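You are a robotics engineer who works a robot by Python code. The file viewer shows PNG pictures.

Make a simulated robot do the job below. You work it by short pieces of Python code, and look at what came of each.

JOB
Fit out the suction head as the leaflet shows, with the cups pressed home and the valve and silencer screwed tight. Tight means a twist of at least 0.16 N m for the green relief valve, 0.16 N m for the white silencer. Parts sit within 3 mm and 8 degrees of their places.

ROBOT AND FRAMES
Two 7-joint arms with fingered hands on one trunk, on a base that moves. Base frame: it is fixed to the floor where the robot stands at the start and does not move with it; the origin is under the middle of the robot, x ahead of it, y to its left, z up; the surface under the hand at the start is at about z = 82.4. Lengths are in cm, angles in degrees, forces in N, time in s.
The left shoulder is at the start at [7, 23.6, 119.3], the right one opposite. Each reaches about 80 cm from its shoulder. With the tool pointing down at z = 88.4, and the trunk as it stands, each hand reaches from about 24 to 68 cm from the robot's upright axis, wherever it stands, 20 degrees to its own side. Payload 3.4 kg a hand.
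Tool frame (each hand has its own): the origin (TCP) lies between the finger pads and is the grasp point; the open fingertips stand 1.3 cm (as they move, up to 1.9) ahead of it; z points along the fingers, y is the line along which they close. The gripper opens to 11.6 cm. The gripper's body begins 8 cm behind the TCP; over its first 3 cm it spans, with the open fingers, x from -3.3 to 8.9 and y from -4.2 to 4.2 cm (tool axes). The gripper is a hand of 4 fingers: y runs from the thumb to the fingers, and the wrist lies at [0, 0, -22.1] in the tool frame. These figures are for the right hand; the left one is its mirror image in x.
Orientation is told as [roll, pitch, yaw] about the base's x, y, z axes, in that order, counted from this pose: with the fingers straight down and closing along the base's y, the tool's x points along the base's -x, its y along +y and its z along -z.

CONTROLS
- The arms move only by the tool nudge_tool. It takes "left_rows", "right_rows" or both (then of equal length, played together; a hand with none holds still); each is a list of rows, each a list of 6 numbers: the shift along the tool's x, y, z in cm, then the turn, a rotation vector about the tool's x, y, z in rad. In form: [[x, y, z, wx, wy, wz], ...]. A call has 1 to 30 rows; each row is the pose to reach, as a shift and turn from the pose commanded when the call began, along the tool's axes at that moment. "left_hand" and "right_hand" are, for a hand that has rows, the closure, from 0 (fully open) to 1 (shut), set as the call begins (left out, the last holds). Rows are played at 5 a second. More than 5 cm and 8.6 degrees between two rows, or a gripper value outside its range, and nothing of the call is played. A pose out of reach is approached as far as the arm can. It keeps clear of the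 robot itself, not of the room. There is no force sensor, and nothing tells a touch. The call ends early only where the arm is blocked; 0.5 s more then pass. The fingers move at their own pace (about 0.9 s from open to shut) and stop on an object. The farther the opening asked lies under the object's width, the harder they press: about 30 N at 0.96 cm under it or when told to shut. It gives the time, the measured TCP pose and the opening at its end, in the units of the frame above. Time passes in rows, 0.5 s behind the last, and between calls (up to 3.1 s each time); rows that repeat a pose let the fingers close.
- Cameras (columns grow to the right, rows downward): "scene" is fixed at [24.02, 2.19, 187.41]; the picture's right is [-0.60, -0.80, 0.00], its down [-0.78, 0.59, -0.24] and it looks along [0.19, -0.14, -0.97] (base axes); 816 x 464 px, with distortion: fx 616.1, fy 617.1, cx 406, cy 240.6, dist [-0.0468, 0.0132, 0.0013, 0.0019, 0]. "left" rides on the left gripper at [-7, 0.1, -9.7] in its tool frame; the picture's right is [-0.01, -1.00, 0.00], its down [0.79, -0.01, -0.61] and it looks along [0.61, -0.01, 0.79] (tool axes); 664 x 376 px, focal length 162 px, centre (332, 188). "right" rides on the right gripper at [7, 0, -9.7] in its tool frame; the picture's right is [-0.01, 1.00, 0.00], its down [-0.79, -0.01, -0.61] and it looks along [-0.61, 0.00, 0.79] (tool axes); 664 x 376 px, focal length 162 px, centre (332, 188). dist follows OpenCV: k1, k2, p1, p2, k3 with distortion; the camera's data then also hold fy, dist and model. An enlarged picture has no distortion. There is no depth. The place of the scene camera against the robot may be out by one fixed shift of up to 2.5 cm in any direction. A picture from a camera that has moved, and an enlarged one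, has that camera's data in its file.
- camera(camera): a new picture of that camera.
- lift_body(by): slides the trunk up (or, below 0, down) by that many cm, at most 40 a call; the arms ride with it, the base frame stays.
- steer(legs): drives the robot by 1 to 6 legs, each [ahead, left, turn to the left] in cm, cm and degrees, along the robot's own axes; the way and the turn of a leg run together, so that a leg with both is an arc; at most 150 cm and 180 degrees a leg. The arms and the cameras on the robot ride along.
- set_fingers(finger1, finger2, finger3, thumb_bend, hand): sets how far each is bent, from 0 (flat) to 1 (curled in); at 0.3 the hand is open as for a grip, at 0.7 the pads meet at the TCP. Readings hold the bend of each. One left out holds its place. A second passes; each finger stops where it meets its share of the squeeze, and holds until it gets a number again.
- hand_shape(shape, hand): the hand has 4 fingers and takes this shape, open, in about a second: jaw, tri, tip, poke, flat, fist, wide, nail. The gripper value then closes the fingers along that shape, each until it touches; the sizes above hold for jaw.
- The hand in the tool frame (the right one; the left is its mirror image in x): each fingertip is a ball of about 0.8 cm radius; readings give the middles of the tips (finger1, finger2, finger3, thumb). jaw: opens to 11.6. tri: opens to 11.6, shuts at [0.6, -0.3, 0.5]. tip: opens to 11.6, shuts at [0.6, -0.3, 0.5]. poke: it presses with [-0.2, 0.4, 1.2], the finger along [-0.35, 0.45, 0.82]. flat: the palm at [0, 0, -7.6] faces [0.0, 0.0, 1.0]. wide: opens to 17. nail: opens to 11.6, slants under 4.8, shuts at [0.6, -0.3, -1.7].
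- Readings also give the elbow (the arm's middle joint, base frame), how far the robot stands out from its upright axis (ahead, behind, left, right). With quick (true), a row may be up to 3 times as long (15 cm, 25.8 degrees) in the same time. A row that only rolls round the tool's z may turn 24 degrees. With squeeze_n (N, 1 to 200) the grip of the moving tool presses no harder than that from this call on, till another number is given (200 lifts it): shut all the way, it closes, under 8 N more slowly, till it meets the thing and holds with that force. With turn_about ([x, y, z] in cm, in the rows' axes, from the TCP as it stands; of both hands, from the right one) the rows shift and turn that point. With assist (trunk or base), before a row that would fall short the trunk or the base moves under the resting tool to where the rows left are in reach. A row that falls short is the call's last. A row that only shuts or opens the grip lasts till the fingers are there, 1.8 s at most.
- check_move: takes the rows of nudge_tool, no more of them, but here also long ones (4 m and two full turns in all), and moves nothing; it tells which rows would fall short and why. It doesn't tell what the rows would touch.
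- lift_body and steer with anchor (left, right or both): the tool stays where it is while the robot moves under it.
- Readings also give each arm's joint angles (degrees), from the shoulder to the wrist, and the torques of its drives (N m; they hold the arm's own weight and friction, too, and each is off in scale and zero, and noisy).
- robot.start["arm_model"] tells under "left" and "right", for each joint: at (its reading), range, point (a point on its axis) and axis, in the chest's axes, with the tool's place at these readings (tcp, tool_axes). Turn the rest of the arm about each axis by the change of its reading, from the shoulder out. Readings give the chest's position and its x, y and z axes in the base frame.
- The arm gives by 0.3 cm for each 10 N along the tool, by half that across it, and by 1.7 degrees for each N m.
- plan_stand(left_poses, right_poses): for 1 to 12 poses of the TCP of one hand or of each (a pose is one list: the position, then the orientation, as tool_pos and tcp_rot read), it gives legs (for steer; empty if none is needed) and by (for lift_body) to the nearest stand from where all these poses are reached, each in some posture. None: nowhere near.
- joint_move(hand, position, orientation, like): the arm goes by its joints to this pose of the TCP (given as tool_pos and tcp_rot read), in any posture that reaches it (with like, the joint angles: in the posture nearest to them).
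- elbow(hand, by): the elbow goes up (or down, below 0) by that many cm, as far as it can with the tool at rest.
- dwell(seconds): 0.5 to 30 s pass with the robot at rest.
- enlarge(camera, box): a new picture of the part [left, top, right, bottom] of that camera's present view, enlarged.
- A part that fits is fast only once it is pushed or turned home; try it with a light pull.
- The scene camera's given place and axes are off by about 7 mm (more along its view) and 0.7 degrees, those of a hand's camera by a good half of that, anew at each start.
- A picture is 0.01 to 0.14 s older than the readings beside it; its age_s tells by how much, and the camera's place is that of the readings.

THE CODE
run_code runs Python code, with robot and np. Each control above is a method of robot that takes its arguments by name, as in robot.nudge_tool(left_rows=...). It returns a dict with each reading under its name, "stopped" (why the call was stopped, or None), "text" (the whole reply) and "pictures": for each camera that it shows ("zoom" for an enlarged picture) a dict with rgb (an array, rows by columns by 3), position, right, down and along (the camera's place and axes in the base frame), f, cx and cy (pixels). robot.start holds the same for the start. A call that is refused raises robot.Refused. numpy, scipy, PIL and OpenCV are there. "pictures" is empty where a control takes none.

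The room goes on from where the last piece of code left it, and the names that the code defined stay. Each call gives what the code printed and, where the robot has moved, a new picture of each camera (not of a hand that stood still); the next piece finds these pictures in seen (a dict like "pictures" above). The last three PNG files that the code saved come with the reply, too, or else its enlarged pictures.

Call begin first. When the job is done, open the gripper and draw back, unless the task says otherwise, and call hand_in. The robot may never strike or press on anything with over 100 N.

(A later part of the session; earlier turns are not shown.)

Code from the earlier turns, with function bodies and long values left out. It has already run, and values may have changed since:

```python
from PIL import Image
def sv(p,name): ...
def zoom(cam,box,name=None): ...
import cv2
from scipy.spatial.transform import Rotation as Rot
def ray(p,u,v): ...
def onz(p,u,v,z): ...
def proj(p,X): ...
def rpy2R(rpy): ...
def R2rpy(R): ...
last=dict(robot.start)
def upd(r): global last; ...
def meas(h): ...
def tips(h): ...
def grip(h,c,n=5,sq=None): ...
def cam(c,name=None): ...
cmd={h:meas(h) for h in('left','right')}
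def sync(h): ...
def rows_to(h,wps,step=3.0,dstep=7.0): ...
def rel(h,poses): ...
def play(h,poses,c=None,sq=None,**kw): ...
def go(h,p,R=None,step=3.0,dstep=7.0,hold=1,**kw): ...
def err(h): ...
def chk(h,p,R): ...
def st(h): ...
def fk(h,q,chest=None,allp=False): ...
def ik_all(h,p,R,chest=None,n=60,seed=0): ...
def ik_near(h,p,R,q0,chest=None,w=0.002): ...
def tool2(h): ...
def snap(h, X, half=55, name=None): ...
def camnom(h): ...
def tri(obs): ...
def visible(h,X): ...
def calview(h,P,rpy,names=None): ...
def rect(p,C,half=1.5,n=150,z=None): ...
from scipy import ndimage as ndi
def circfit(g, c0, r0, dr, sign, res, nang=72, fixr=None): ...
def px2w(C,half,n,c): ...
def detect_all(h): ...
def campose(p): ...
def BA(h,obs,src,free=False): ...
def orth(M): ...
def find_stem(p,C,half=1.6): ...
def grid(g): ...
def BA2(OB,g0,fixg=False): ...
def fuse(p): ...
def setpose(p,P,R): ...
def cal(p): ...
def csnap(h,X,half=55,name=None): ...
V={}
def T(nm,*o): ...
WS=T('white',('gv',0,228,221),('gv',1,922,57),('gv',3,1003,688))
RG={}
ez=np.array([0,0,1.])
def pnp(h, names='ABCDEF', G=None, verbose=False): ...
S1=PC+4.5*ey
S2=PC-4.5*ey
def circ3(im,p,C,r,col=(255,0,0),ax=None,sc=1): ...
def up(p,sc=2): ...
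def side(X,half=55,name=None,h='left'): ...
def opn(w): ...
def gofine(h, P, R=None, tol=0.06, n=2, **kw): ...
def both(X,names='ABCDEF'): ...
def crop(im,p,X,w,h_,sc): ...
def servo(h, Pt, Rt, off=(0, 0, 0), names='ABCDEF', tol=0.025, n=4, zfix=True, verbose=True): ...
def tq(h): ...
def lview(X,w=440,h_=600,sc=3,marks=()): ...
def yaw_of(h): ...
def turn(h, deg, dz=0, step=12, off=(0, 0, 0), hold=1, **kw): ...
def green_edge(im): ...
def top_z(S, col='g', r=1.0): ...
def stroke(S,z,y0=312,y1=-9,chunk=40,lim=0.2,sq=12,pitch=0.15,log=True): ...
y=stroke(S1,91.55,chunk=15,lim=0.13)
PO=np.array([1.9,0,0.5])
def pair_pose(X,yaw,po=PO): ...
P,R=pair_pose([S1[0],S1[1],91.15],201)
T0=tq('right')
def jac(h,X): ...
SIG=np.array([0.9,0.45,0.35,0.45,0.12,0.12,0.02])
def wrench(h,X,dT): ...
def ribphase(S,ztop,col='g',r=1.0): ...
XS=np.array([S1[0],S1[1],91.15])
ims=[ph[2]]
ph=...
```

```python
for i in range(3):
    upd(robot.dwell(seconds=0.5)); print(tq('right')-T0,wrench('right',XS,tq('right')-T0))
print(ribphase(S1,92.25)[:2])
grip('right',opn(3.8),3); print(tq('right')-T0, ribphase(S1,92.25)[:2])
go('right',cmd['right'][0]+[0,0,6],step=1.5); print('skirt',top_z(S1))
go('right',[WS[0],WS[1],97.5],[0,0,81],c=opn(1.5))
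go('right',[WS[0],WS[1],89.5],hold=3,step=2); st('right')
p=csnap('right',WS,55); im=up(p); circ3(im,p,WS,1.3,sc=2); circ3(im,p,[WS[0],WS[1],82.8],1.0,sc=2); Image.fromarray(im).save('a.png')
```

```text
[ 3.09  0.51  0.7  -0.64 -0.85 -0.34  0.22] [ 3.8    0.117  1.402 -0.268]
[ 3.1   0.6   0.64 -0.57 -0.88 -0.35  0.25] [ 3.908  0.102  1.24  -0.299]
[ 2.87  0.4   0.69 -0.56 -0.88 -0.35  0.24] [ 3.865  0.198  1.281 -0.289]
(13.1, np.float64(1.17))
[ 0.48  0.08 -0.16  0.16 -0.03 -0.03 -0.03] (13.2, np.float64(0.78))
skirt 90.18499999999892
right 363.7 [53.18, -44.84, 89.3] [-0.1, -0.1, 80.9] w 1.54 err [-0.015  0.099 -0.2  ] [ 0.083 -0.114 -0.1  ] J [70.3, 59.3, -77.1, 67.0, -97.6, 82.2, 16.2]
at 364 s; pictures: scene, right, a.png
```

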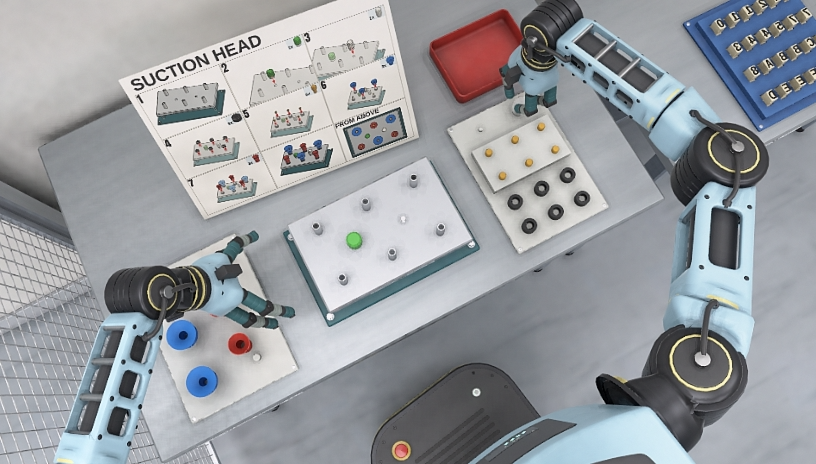

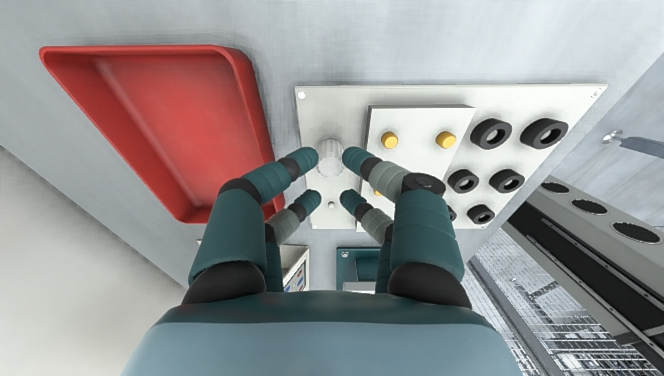

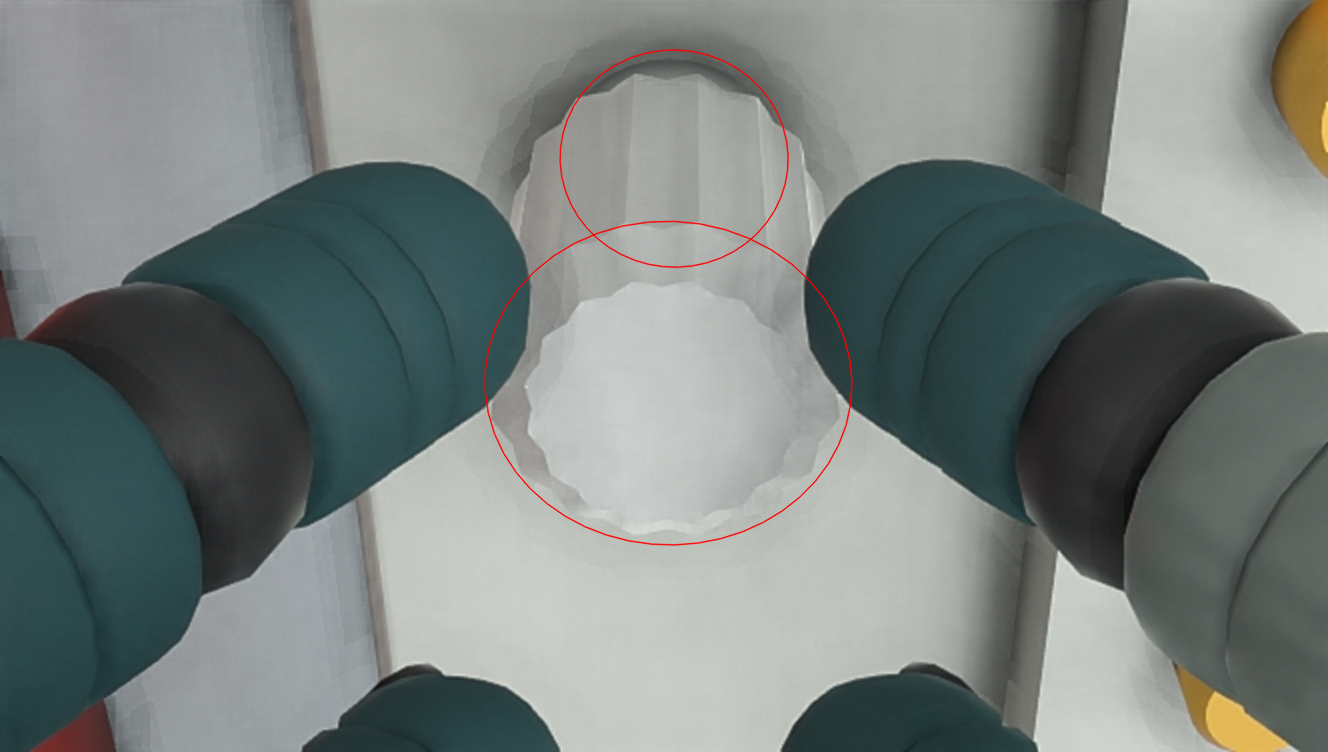

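```python
WS=tri([(V[0]['gv'],228,221),(V[1]['gv'],922-664,57),(V[3]['gv'],1003-664,688-376),(p,662/2,408/2)]); print(WS,onz(p,662/2,408/2,WS[2]))
def locate(h,X,r,sign=0,dr=0.15,chan=None,half=55):
    p=csnap(h,X,half); hf=r+0.6; n=int(hf*200); im=rect(p,X,hf,n); g=im.astype('f4').mean(2) if chan is None else chan(im.astype('f4'))
    c,rr,rms,fr=circfit(g,((n-1)/2,(n-1)/2),r*100,dr*100,sign,0.01,nang=120)
    Xn=px2w(X,hf,n,c); vis=im.copy(); cv2.circle(vis,(int(c[1]*16),int(c[0]*16)),int(rr*16),(255,0,0),1,cv2.LINE_AA,4)
    P,R=p['T']; return Xn,R.T@(Xn-P),rr/100,fr,vis
P,R=pair_pose([WS[0],WS[1],89],81); go('right',P,R,c=opn(3.8),hold=3)
P,R=pair_pose([WS[0],WS[1],85.7],81); go('right',P,R,step=1,hold=3)
X,lo,r_,fr,vis=locate('right',WS,0.95,-1); print(X,lo,r_,fr)
p=csnap('right',WS-[0,0,1],70); Image.fromarray(up(p)).save('a.png'); Image.fromarray(vis).save('b.png')
```

```text
[ 53.191 -44.907  86.942] [ 53.25  -44.846  86.942]
[ 53.084 -44.849  86.942] [ 1.983 -0.009 -0.868] 0.9734331013382332 0.275
at 366 s; pictures: scene, right, a.png, b.png
```

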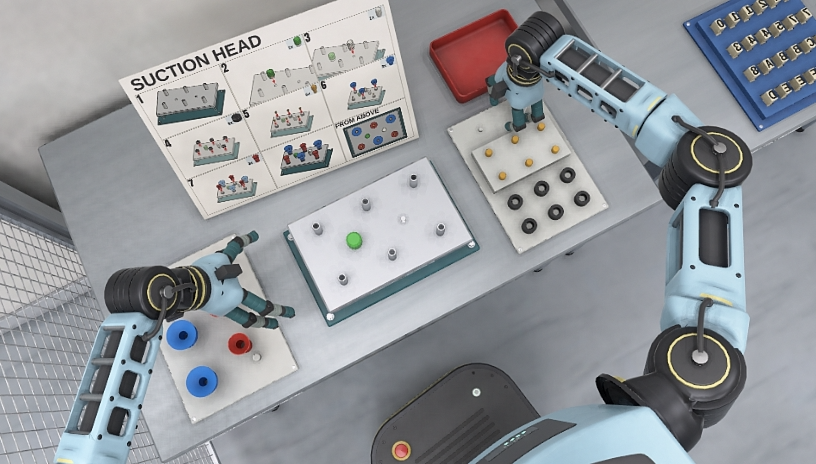

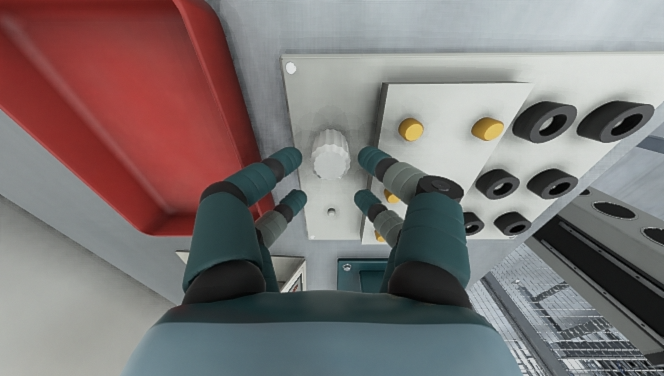

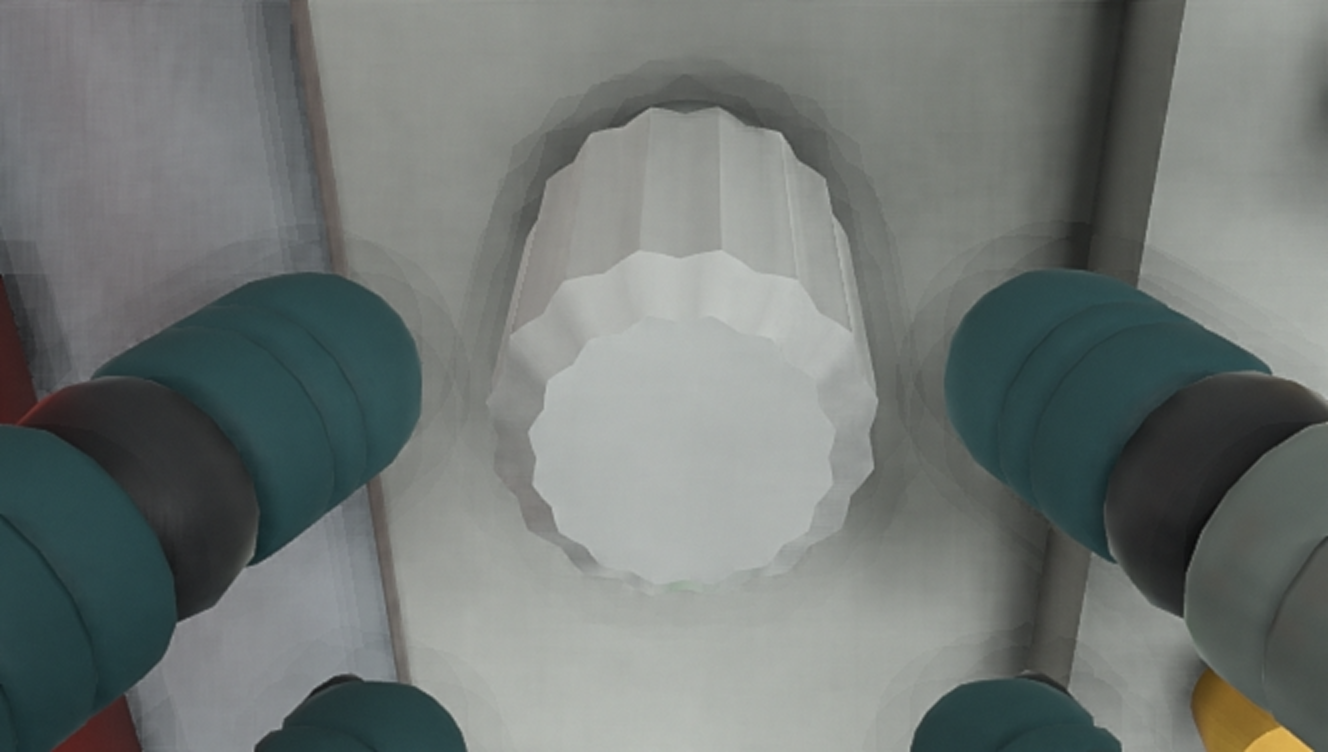

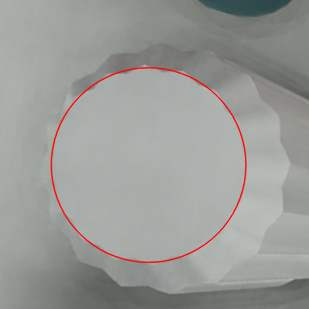

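```python
grip('right',1.0,6,sq=10); print(last['right_width'],tips('right'))
go('right',cmd['right'][0]+[0,0,2],step=0.5)
go('right',cmd['right'][0]+[0,0,11],step=2); print(tips('right'))
go('left',[50.8,6,97.5],[0,28,81],hold=3); st('left')
Tl=pnp('left',verbose=True)
OFF=np.array([1.95,0,0.5+2.9])
P,R=pair_pose(S2+[0,0,5],81,OFF); go('right',P,R,step=2.5)
W=[]
for yaw in(81,171,261):
    if yaw>81: turn('right',90,step=10,off=OFF)
    P,R=pair_pose(S2+[0,0,1.2],yaw,OFF); go('right',P,R,step=1,hold=3)
    Tr,pl=both(S2+[0,0,2.5]); W.append((Tr,pl,setpose(snap('right',S2+[0,0,3],55),*Tr))); print(Tr[0],R2rpy(Tr[1]))
def showW(W,S,marks,cz,w=440,h_=750,sc=3):
    ims=[]
    for (P,R),pl,pr in W:
        im=up(pl,sc); circ3(im,pl,S,0.4,sc=sc)
        for o,r_ in marks: circ3(im,pl,P+R@np.array(o),r_,ax=R[:,2],sc=sc)
        ims.append(crop(im,pl,S+[0,0,cz],w,h_,sc)[::-1,::-1])
    Image.fromarray(np.hstack(ims)).save('a.png')
showW(W,S2,[(OFF,1.0),(OFF-[0,0,4.15],0.97)],2.6)
```

```text
1.31 [[ 1.84  2.02  0.39]
 [-1.87  0.5   0.4 ]
 [-1.9  -0.52  0.43]
 [ 1.92 -1.61  0.44]]
[[ 1.92  1.91  0.39]
 [-1.87  0.5   0.4 ]
 [-1.9  -0.52  0.43]
 [ 1.92 -1.61  0.44]]
left 372.6 [50.61, 6.09, 97.71] [-0.1, 27.9, 81.0] w 11.58 err [-0.19  0.09  0.21] [ 0.085 -0.103  0.047] J [95.1, 36.7, -103.0, 88.0, -62.5, 62.6, 34.0]
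pnp left ['A', 'D', 'E'] [ 0.066 -0.054  0.061] [ 0.019 -0.048  0.014] res 0.0018495670492474359
pnp right ['C', 'F'] [ 0.024 -0.079 -0.084] [ 0.009 -0.006  0.03 ] res 0.0012444586051687523
[ 48.049 -12.157  94.24 ] [-0.075 -0.023 80.93 ]
Traceback (most recent call last):
  File "code39", line 11, in <module>
    if yaw>81: turn('right',90,step=10,off=OFF)
               ~~~~^^^^^^^^^^^^^^^^^^^^^^^^^^^^
  File "code30", line 11, in turn
    return play(h,poses+[poses[-1]]*hold,**kw)
  File "code9", line 29, in play
    r=upd(robot.nudge_tool(**k))
          ~~~~~~~~~~~~~~~~^^^^^
Refused: row 1 steps farther than a row can; nothing moved
at 379 s; pictures: scene, right, left, 706_zoom.png, 707_zoom.png, 708_zoom.png
```

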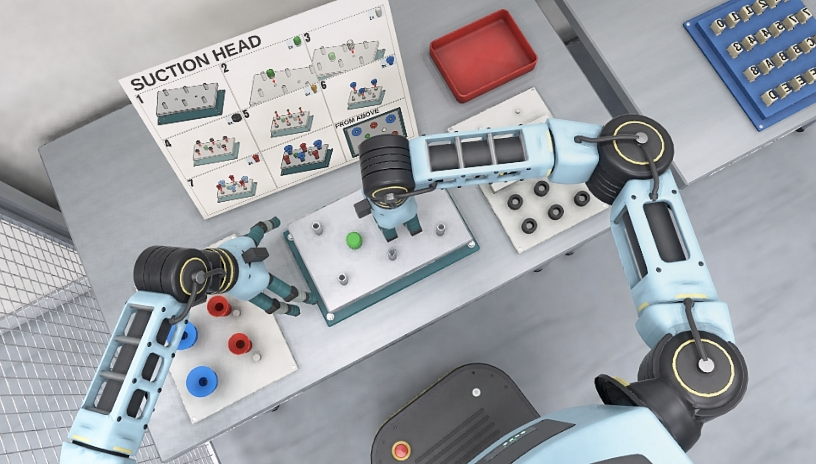

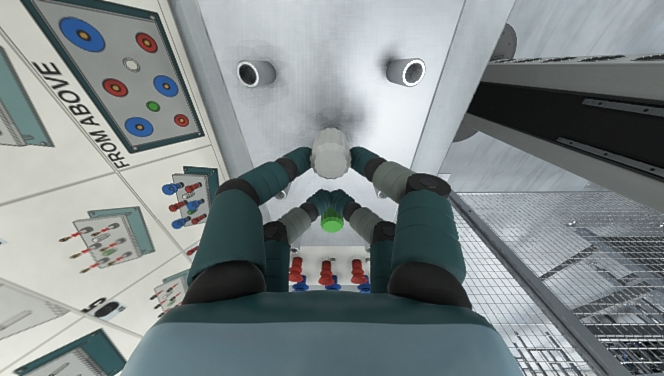

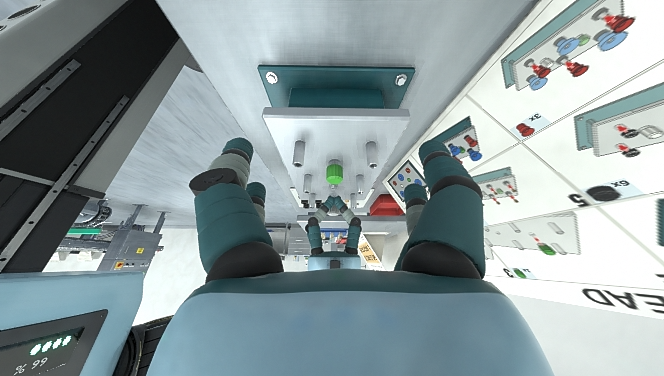

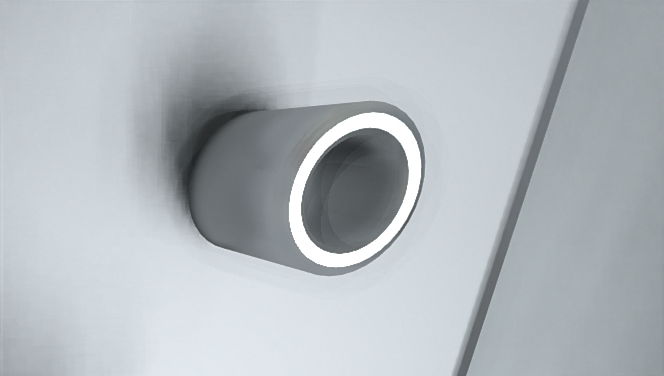

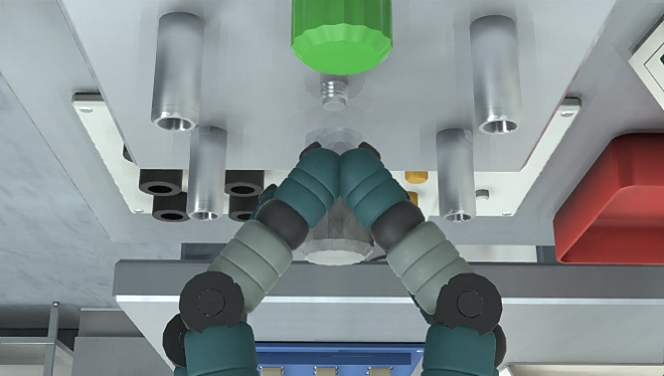

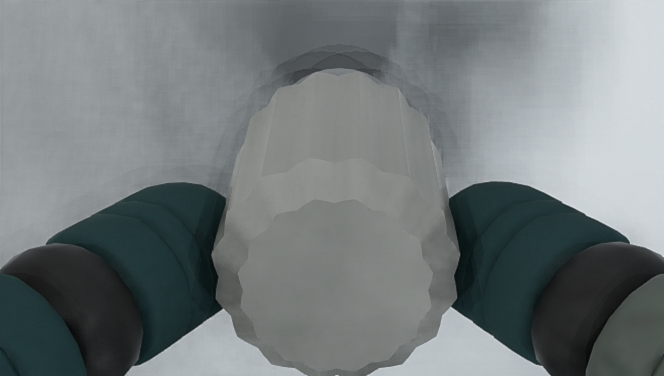

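```python
for yaw in(171,261):
    turn('right',90,step=8,off=OFF)
    P,R=pair_pose(S2+[0,0,1.2],yaw,OFF); go('right',P,R,step=1,hold=3)
    Tr,pl=both(S2+[0,0,2.5]); W.append((Tr,pl,setpose(snap('right',S2+[0,0,3],55),*Tr))); print(Tr[0],R2rpy(Tr[1]))
def showW(W,S,marks,cz,w=440,h_=750,sc=3):
    ims=[]
    for (P,R),pl,pr in W:
        im=up(pl,sc); circ3(im,pl,S,0.4,sc=sc)
        for o,r_ in marks: circ3(im,pl,P+R@np.array(o),r_,ax=R[:,2],sc=sc)
        ims.append(crop(im,pl,S+[0,0,cz],w,h_,sc)[::-1,::-1])
    Image.fromarray(np.hstack(ims)).save('a.png')
showW(W,S2,[(OFF,1.0),(OFF-[0,0,4.15],0.97)],2.6)
```

```text
pnp right ['A', 'B', 'C', 'D', 'E'] [ 0.091 -0.022  0.001] [ 0.086 -0.099  0.009] res 0.004295953197779312
[ 45.8   -13.799  94.305] [  0.131  -0.052 171.042]
pnp right ['B', 'E'] [-0.021  0.059  0.033] [0.009 0.004 0.035] res 0.0010934257513497414
[ 47.487 -16.033  94.307] [ -0.052  -0.02  -99.177]
at 387 s; pictures: scene, right, a.png
```

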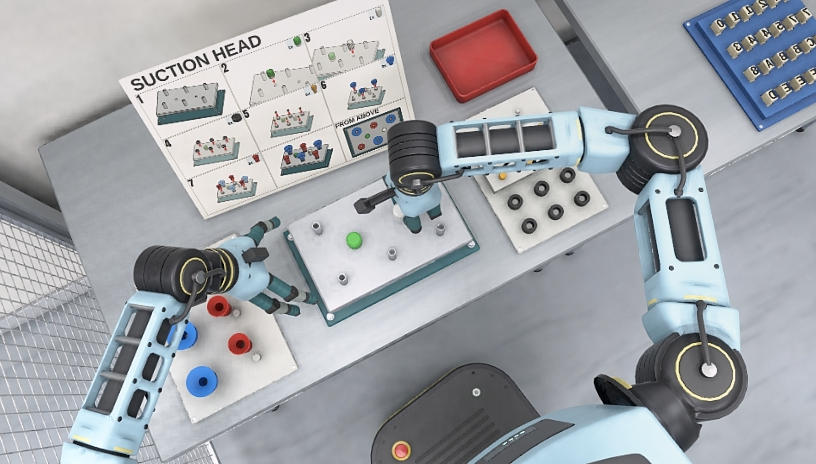

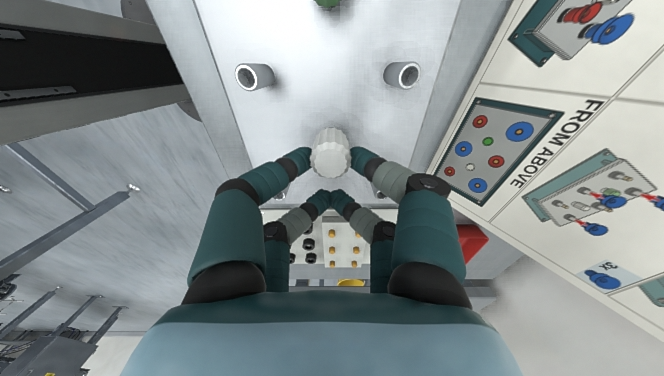

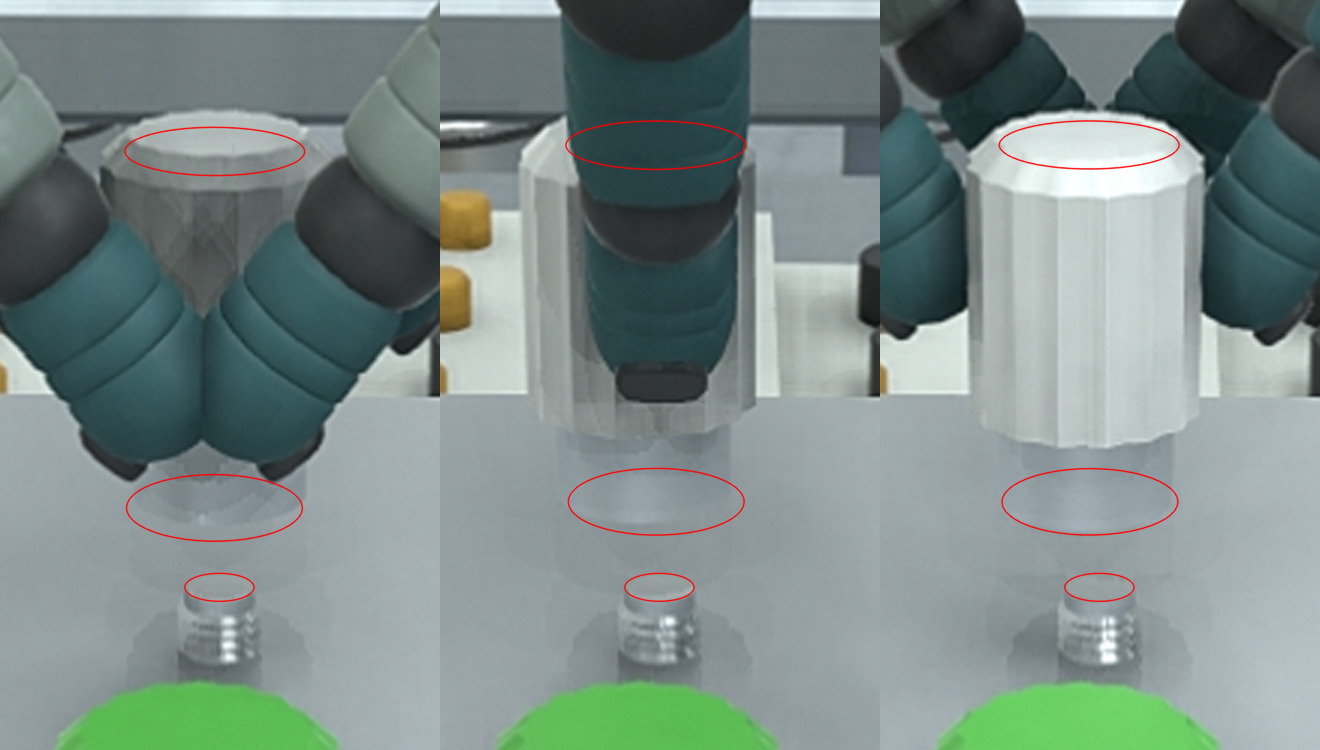

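```python
OFF=np.array([2.09,0.06,3.29])
turn('right',50,step=8,off=OFF)
P,R=pair_pose(S2+[0,0,0.35],311,OFF); go('right',P,R,step=0.5,hold=3); st('right')
P,R,e=servo('right',S2+[0,0,0.3],R,OFF,tol=0.035,n=3); T0=tq('right')
ims=[lview(S2+[0,0,1.8],330)]
for dz in(0.35,0.15,0.12):
    go('right',cmd['right'][0]-[0,0,dz],step=0.15,hold=2); P,R=pnp('right')
    print('foot',P+R@OFF-S2,wrench('right',S2,tq('right')-T0))
ims.append(lview(S2+[0,0,1.8],330))
for k in range(2):
    turn('right',-50,-0.02,step=7,off=OFF); P,R=pnp('right')
    print('foot',P+R@OFF-S2,wrench('right',S2,tq('right')-T0),tq('right')[6])
    ims.append(lview(S2+[0,0,1.8],330))
Image.fromarray(np.hstack(ims)).save('a.png')
```

```text
right 390.0 [49.04, -15.77, 93.18] [-0.1, 0.2, -49.3] w 1.18 err [ 0.037  0.018 -0.26 ] [ 0.086  0.206 -0.3  ] J [82.3, 40.8, -88.9, 96.6, -96.1, 86.7, -164.8]
  servo 0 [-0.045 -0.09   0.162] [-0.265 -0.25   0.237]
  servo 1 [-0.015 -0.006  0.039] [ 0.009  0.053 -0.235]
foot [0.027 0.048 0.042] [-0.021  0.283 -0.661  0.024]
foot [ 0.045 -0.021 -0.179] [-1.049  1.045  0.412 -0.003]
foot [ 0.042 -0.026 -0.198] [-1.403  0.465 -1.415  0.01 ]
foot [ 0.018 -0.028 -0.214] [ 0.888  1.405 -0.249 -0.078] 0.14
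foot [-0.032 -0.061 -0.24 ] [ 2.525 -0.056 -0.323 -0.048] 0.13
at 398 s; pictures: scene, right, a.png
```

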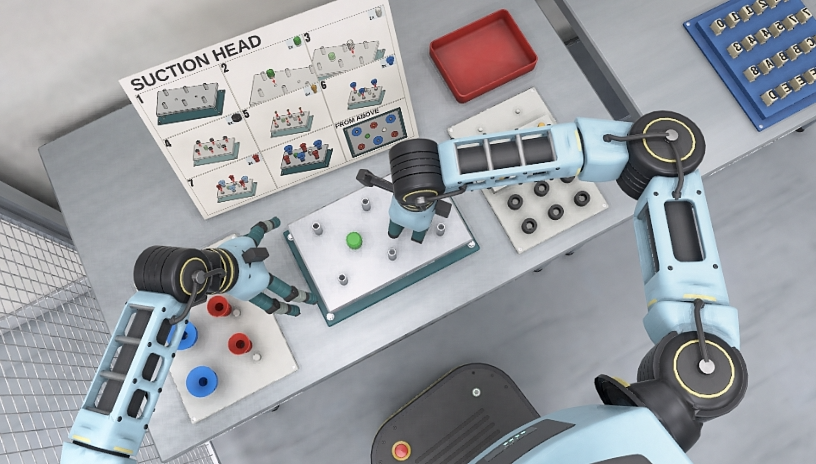

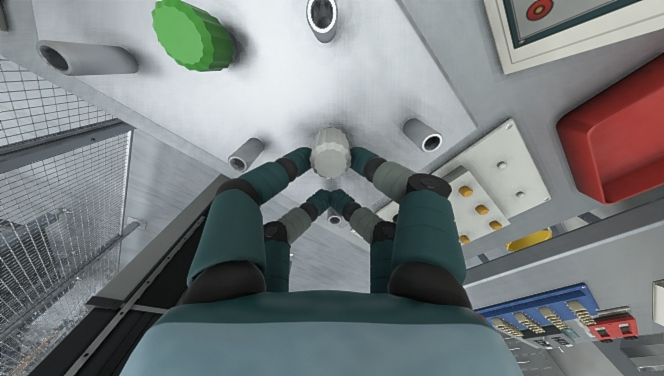

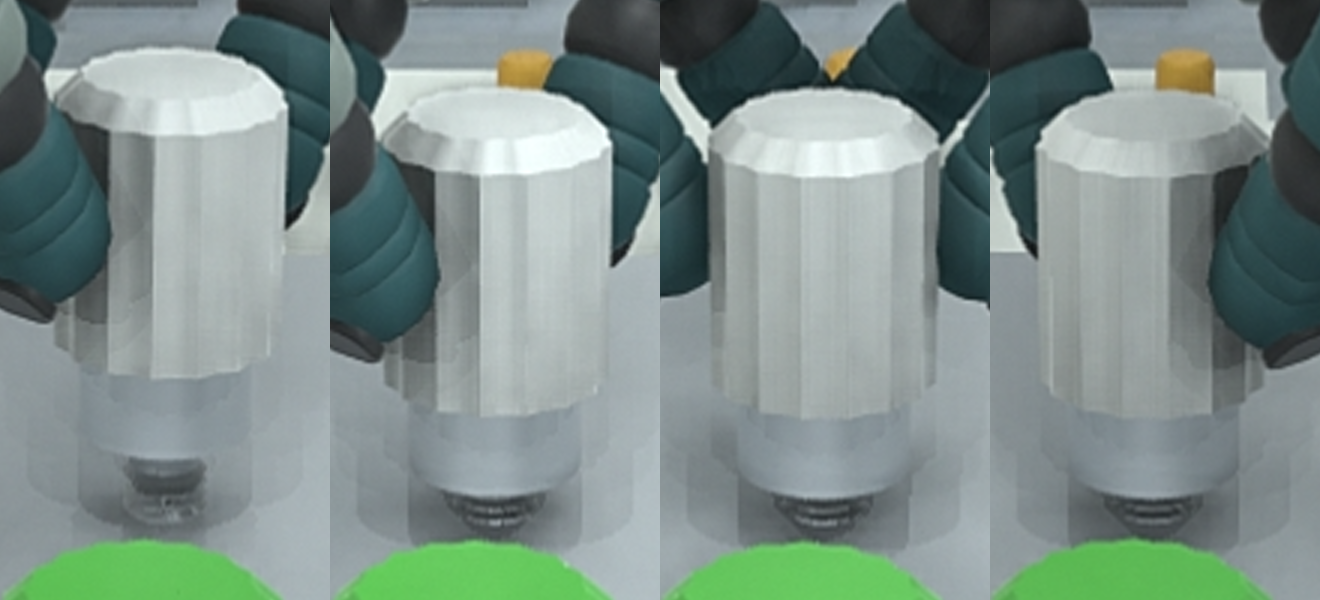

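```python
def white_z():
    pl=setpose(snap('left',S2+[0,0,2.5],55),*Tl); d=S2-pl['position']; d[2]=0; d/=np.linalg.norm(d); t=np.cross(d,ez)
    zs=np.arange(92.5,95,0.005); prof=[]; g=pl['rgb'].astype('f4').mean(2)
    for o in np.linspace(-.2,.2,7):
        uv=np.array([proj(pl,[*(S2+0.97*d+o*t)[:2],z]) for z in zs]); prof.append(ndi.map_coordinates(g,[uv[:,1],uv[:,0]],order=1))
    pr=ndi.gaussian_filter1d(np.mean(prof,0),4,order=1); m=(zs>93.0)&(zs<94.1)
    return round(zs[m][np.abs(pr[m]).argmax()],3)
print(white_z())
go('right',cmd['right'][0]-[0,0,0.1],hold=1); ims=[]
for k in range(4):
    turn('right',-54,-0.0225,step=7,off=OFF); P,R=pnp('right')
    print('foot',P+R@OFF-S2,wrench('right',S2,tq('right')-T0),tq('right')[6],white_z())
    ims.append(lview(S2+[0,0,1.8],330))
st('right')
Image.fromarray(np.hstack(ims)).save('a.png')
```

```text
94.0
foot [-0.046  0.018 -0.306] [ 2.195 -0.629 -1.637  0.035] 0.01 93.4
foot [-0.023  0.084 -0.356] [ 0.317 -2.1   -1.372 -0.074] 0.13 93.985
foot [ 0.027  0.086 -0.337] [-1.481 -1.378  0.594 -0.027] 0.08 93.145
foot [ 0.079  0.011 -0.387] [-3.247  0.153 -1.686 -0.026] 0.07 93.955
right 407.9 [49.8, -14.47, 92.58] [-0.2, 0.0, -5.0] w 1.2 err [ 0.105  0.009 -0.182] [ 0.066  0.267 -0.237] J [70.2, 36.2, -74.7, 93.6, -106.0, 94.2, 149.6]
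at 408 s; pictures: scene, right, a.png
```

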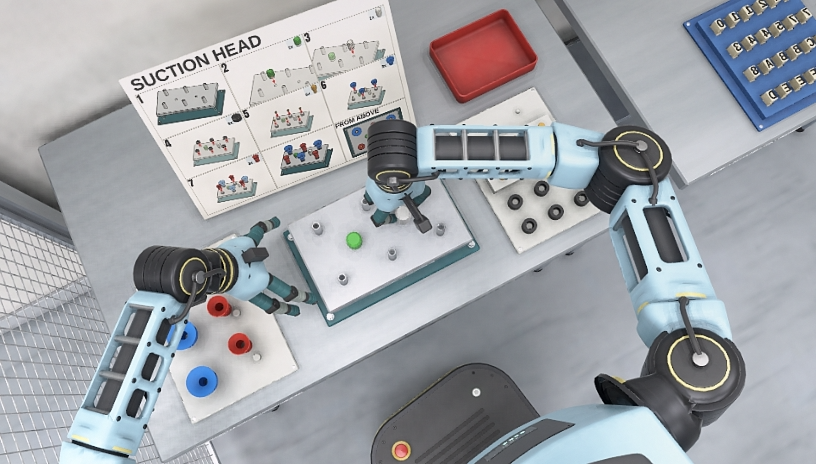

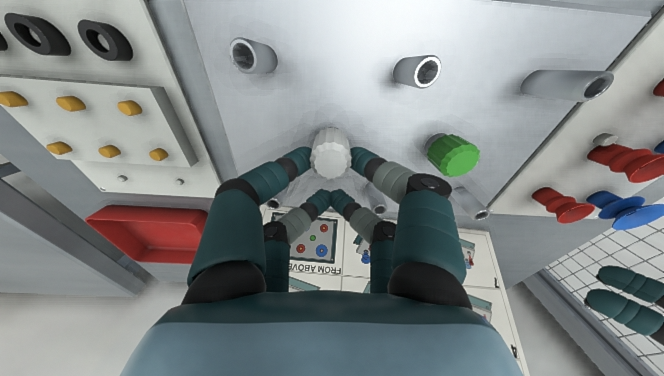

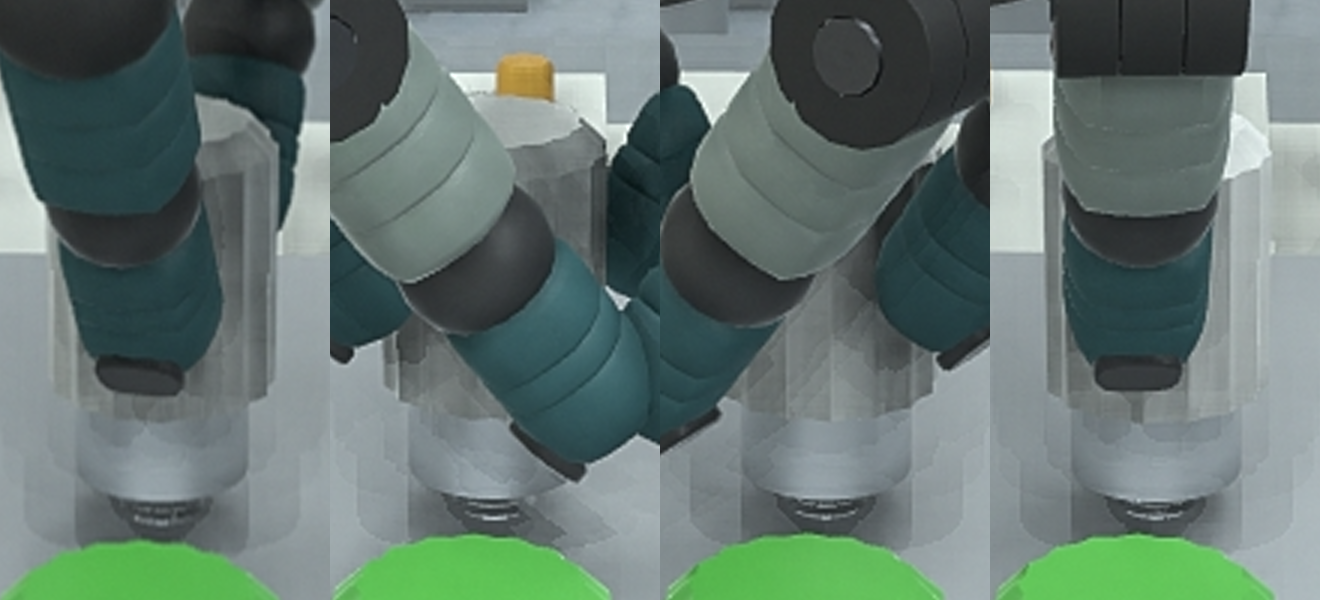

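```python
def lview(X,w=440,h_=600,sc=3,marks=(),fresh=True):
    global Tl
    if fresh: Tl=pnp('left',LN)
    pl=setpose(snap('left',X,55),*Tl); im=up(pl,sc)
    for m in marks: circ3(im,pl,*m,sc=sc)
    return np.ascontiguousarray(crop(im,pl,X,w,h_,sc)[::-1,::-1])
LN='ABDE'
PO=np.array([1.9,0.03,0.5])
def stroke2(S,z,y0=305,y1=-5,chunk=31,lim=0.13,sq=10):
    global T0
    grip('right',opn(3.4),3)
    ycur=(R2rpy(cmd['right'][1])[2]+30)%360-30
    P,R=pair_pose([S[0],S[1],z],ycur,PO); go('right',P+BZ,R,hold=0)
    turn('right',y0+5-ycur,step=8,off=PO); turn('right',-5,step=5,off=PO); T0=tq('right')
    im=lview(S+[0,0,1.8],330)
    grip('right',1.0,3,sq=sq); out=[]; y=y0; hi=0
    while y>y1+1:
        d=min(chunk,y-y1); turn('right',-d,-0.15*d/360,step=8,off=PO,hold=0); y-=d
        w=wrench('right',[S[0],S[1],z],tq('right')-T0); out.append((int(y),round(float(-w[3]),2)))
        hi=hi+1 if -w[3]>lim else 0
        if hi>=2: break
    print(out,w); return y,im
BZ=np.array([-0.03,-0.02,0.1]); ims=[]
for z in(92.5,92.4,92.3):
    y,im=stroke2(S2,z); ims.append(im)
    if y>-4: break
Image.fromarray(np.hstack(ims+[lview(S2+[0,0,1.8],330)])).save('a.png')
```

```text
[(274, 0.05), (243, 0.02), (212, 0.03), (181, 0.05), (150, 0.03), (119, -0.0), (88, 0.03), (57, 0.03), (26, 0.03), (-5, 0.03)] [ 1.706 -0.377  1.045 -0.03 ]
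[(274, 0.04), (243, 0.03), (212, 0.04), (181, 0.04), (150, 0.0), (119, 0.04), (88, 0.05), (57, 0.03), (26, 0.05), (-5, 0.03)] [-0.4   -1.701  0.721 -0.033]
[(274, 0.04), (243, 0.02), (212, 0.02), (181, 0.03), (150, 0.03), (119, 0.02), (88, 0.03), (57, 0.03), (26, -0.0), (-5, 0.02)] [-2.611  1.166  1.996 -0.016]
at 492 s; pictures: scene, a.png
```

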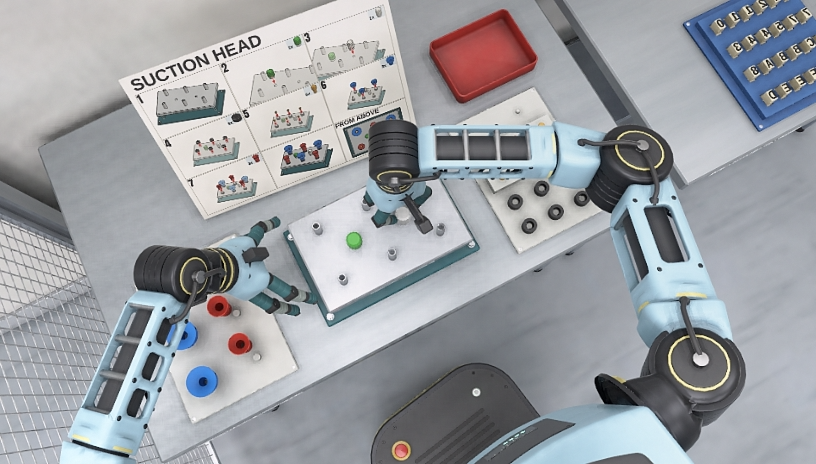

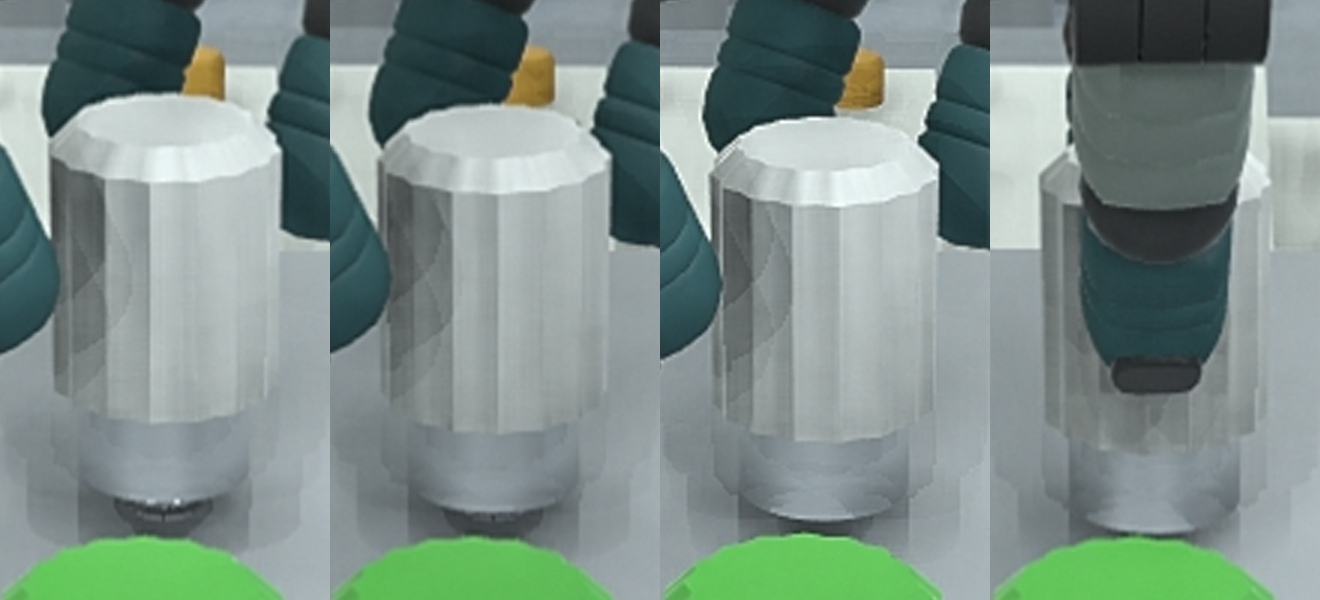

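```python
y,im=stroke2(S2,92.2,chunk=10,lim=0.085)
print(y)
Image.fromarray(np.hstack([im,lview(S2+[0,0,1.8],330)])).save('a.png')
```

```text
[(295, 0.02), (285, 0.01), (275, 0.01), (265, 0.0), (255, 0.01), (245, 0.04), (235, 0.03), (225, 0.07), (215, 0.05), (205, 0.04), (195, 0.03), (185, 0.04), (175, 0.04), (165, 0.06), (155, 0.04), (145, 0.04), (135, 0.02), (125, -0.01), (115, 0.13), (105, 0.2)] [ 0.133  0.498  1.317 -0.203]
105
at 526 s; pictures: scene, right, a.png
```

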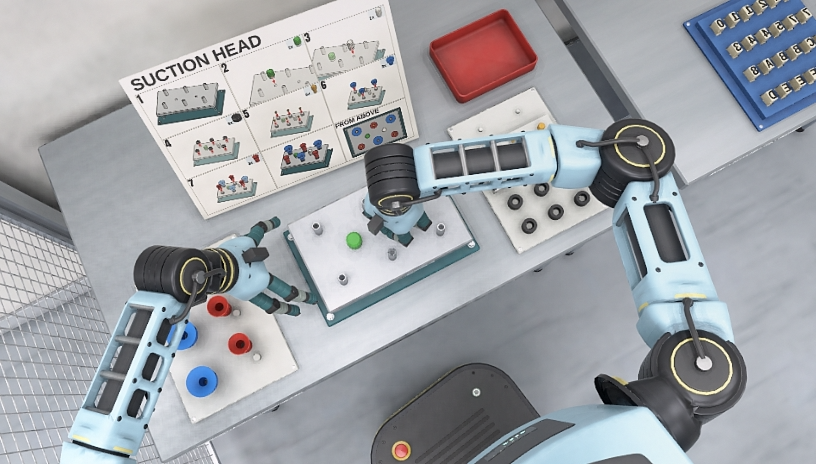

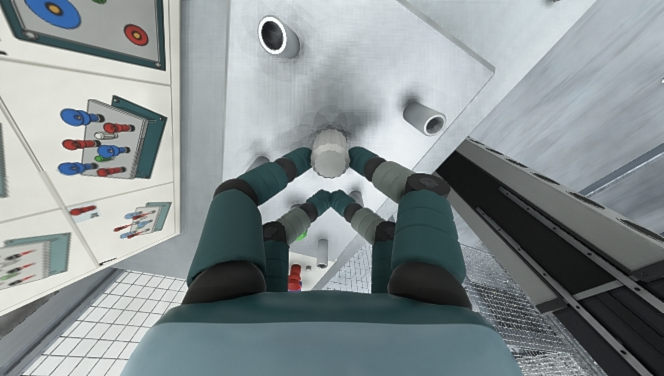

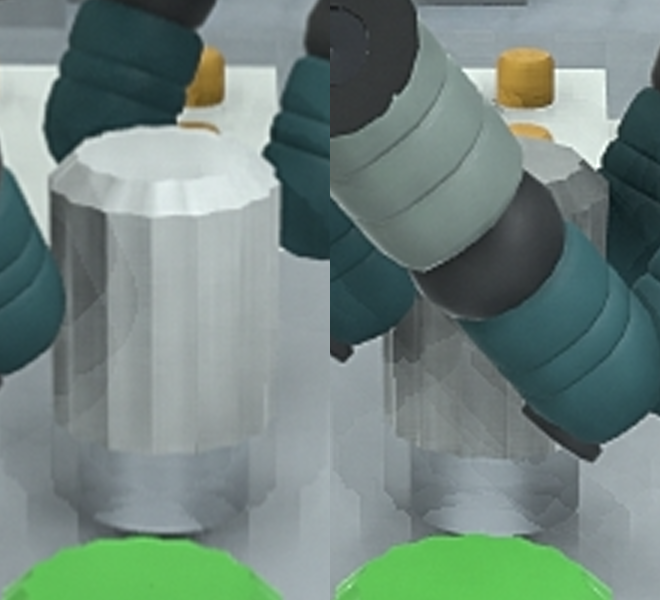

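```python
XS=np.array([S2[0],S2[1],92.2])
ph=ribphase(S2,93.35,'w',0.97); print(ph[:2]); ims=[ph[2]]
grip('right',1.0,4,sq=22)
def wavg(h,X,n=2):
    t=[tq(h)]
    for i in range(n): upd(robot.dwell(seconds=0.5)); t.append(tq(h))
    return wrench(h,X,np.mean(t,0)-T0)
for k in range(8):
    turn('right',-4,step=4,off=PO); w=wavg('right',XS); ph=ribphase(S2,93.35,'w',0.97)
    print(k,w,ph[:2])
    if w[3]<-0.275: break
ims.append(ph[2])
grip('right',opn(3.4),3); ph=ribphase(S2,93.35,'w',0.97); print(ph[:2],wavg('right',XS)); ims.append(ph[2])
go('right',cmd['right'][0]+[0,0,5],step=1.5)
Image.fromarray(np.hstack(ims)).save('a.png')
```

```text
(20.4, np.float64(0.65))
0 [ 0.157 -0.454  3.444 -0.212] (17.2, np.float64(0.67))
1 [-0.65  -0.508  3.612 -0.257] (14.1, np.float64(0.96))
2 [ 0.454 -0.555  3.451 -0.265] (12.0, np.float64(0.75))
3 [-0.829 -1.199  3.481 -0.284] (8.7, np.float64(0.86))
(8.9, np.float64(0.68)) [ 0.543 -0.031 -0.009  0.009]
at 540 s; pictures: scene, right, a.png
```

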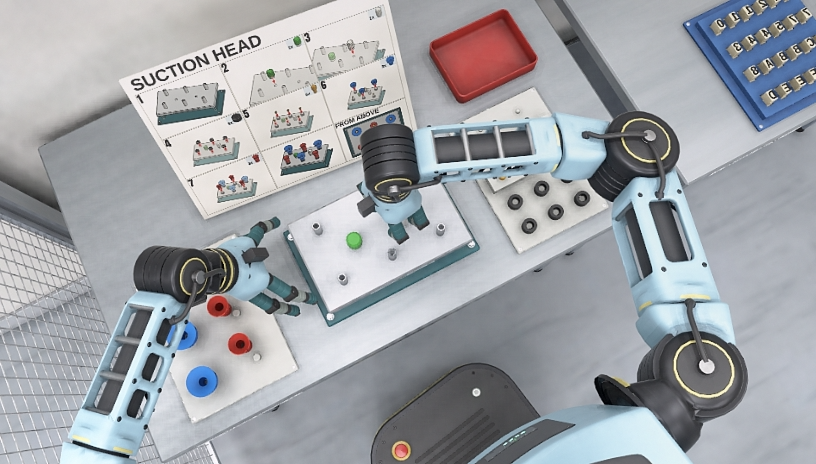

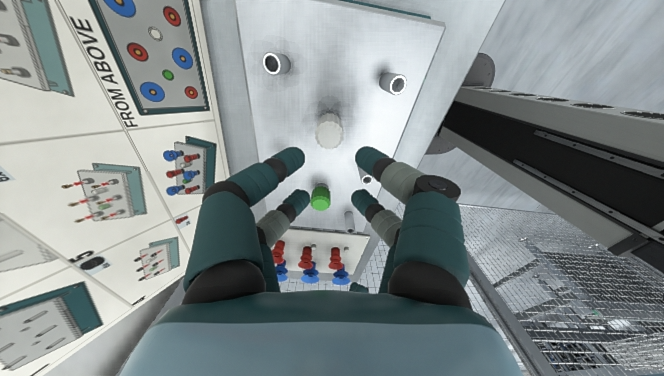

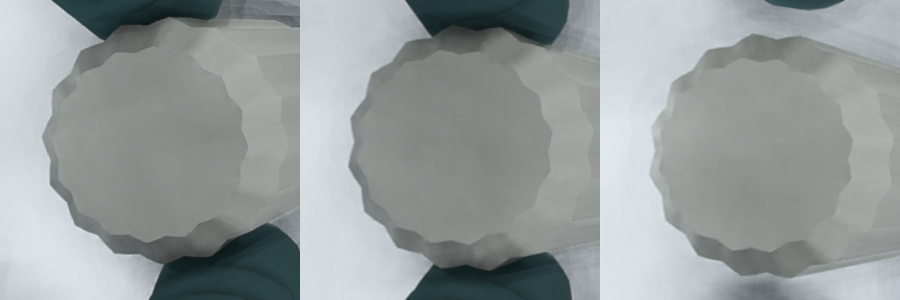

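```python
sc0=dict(robot.start['pictures']['scene']); sc0['position']=sc0['position']+np.array([1.0,0,0])
pr=seen['right']
print(tri([(sc0,372,136),(pr,168,75)]),tri([(sc0,303,157),(pr,181,169)]),tri([(sc0,366,94),(pr,46,57)]))
go('right',[40,-25,99],[0,0,171],c=opn(1.5))
go('right',[RG[3][0],RG[3][1],95],[0,0,171]); 
go('right',[RG[3][0],RG[3][1],87],hold=3,step=2); st('right')
X,lo,r_,fr,vis=locate('right',RG[3],1.3,1); print(X,lo,r_,fr)
X2,lo,r_,fr,vis2=locate('right',RG[3],0.75,-1); print(X2,lo,r_,fr)
p=csnap('right',RG[3],55); im=up(p); circ3(im,p,X,1.3,sc=2); circ3(im,p,X-[0,0,1.2],1.3,sc=2);circ3(im,p,X,0.75,sc=2); Image.fromarray(im).save('a.png')
```

```text
[ 62.175 -18.616  89.463] [67.519 -7.728 87.932] [ 67.183 -20.673  93.176]
right 546.1 [34.54, -32.35, 87.07] [-0.2, -0.1, 170.9] w 1.44 err [-0.029 -0.077  0.07 ] [ 0.213  0.067 -0.1  ] J [60.7, 85.0, -83.7, 127.2, -106.3, 73.4, -36.5]
[ 34.515 -32.308  83.915] [-0.036 -0.01   3.13 ] 1.3161069908243173 0.575
[ 34.455 -32.287  83.915] [-0.098 -0.021  3.13 ] 0.7940649250258481 0.26666666666666666
at 546 s; pictures: scene, right, a.png
```

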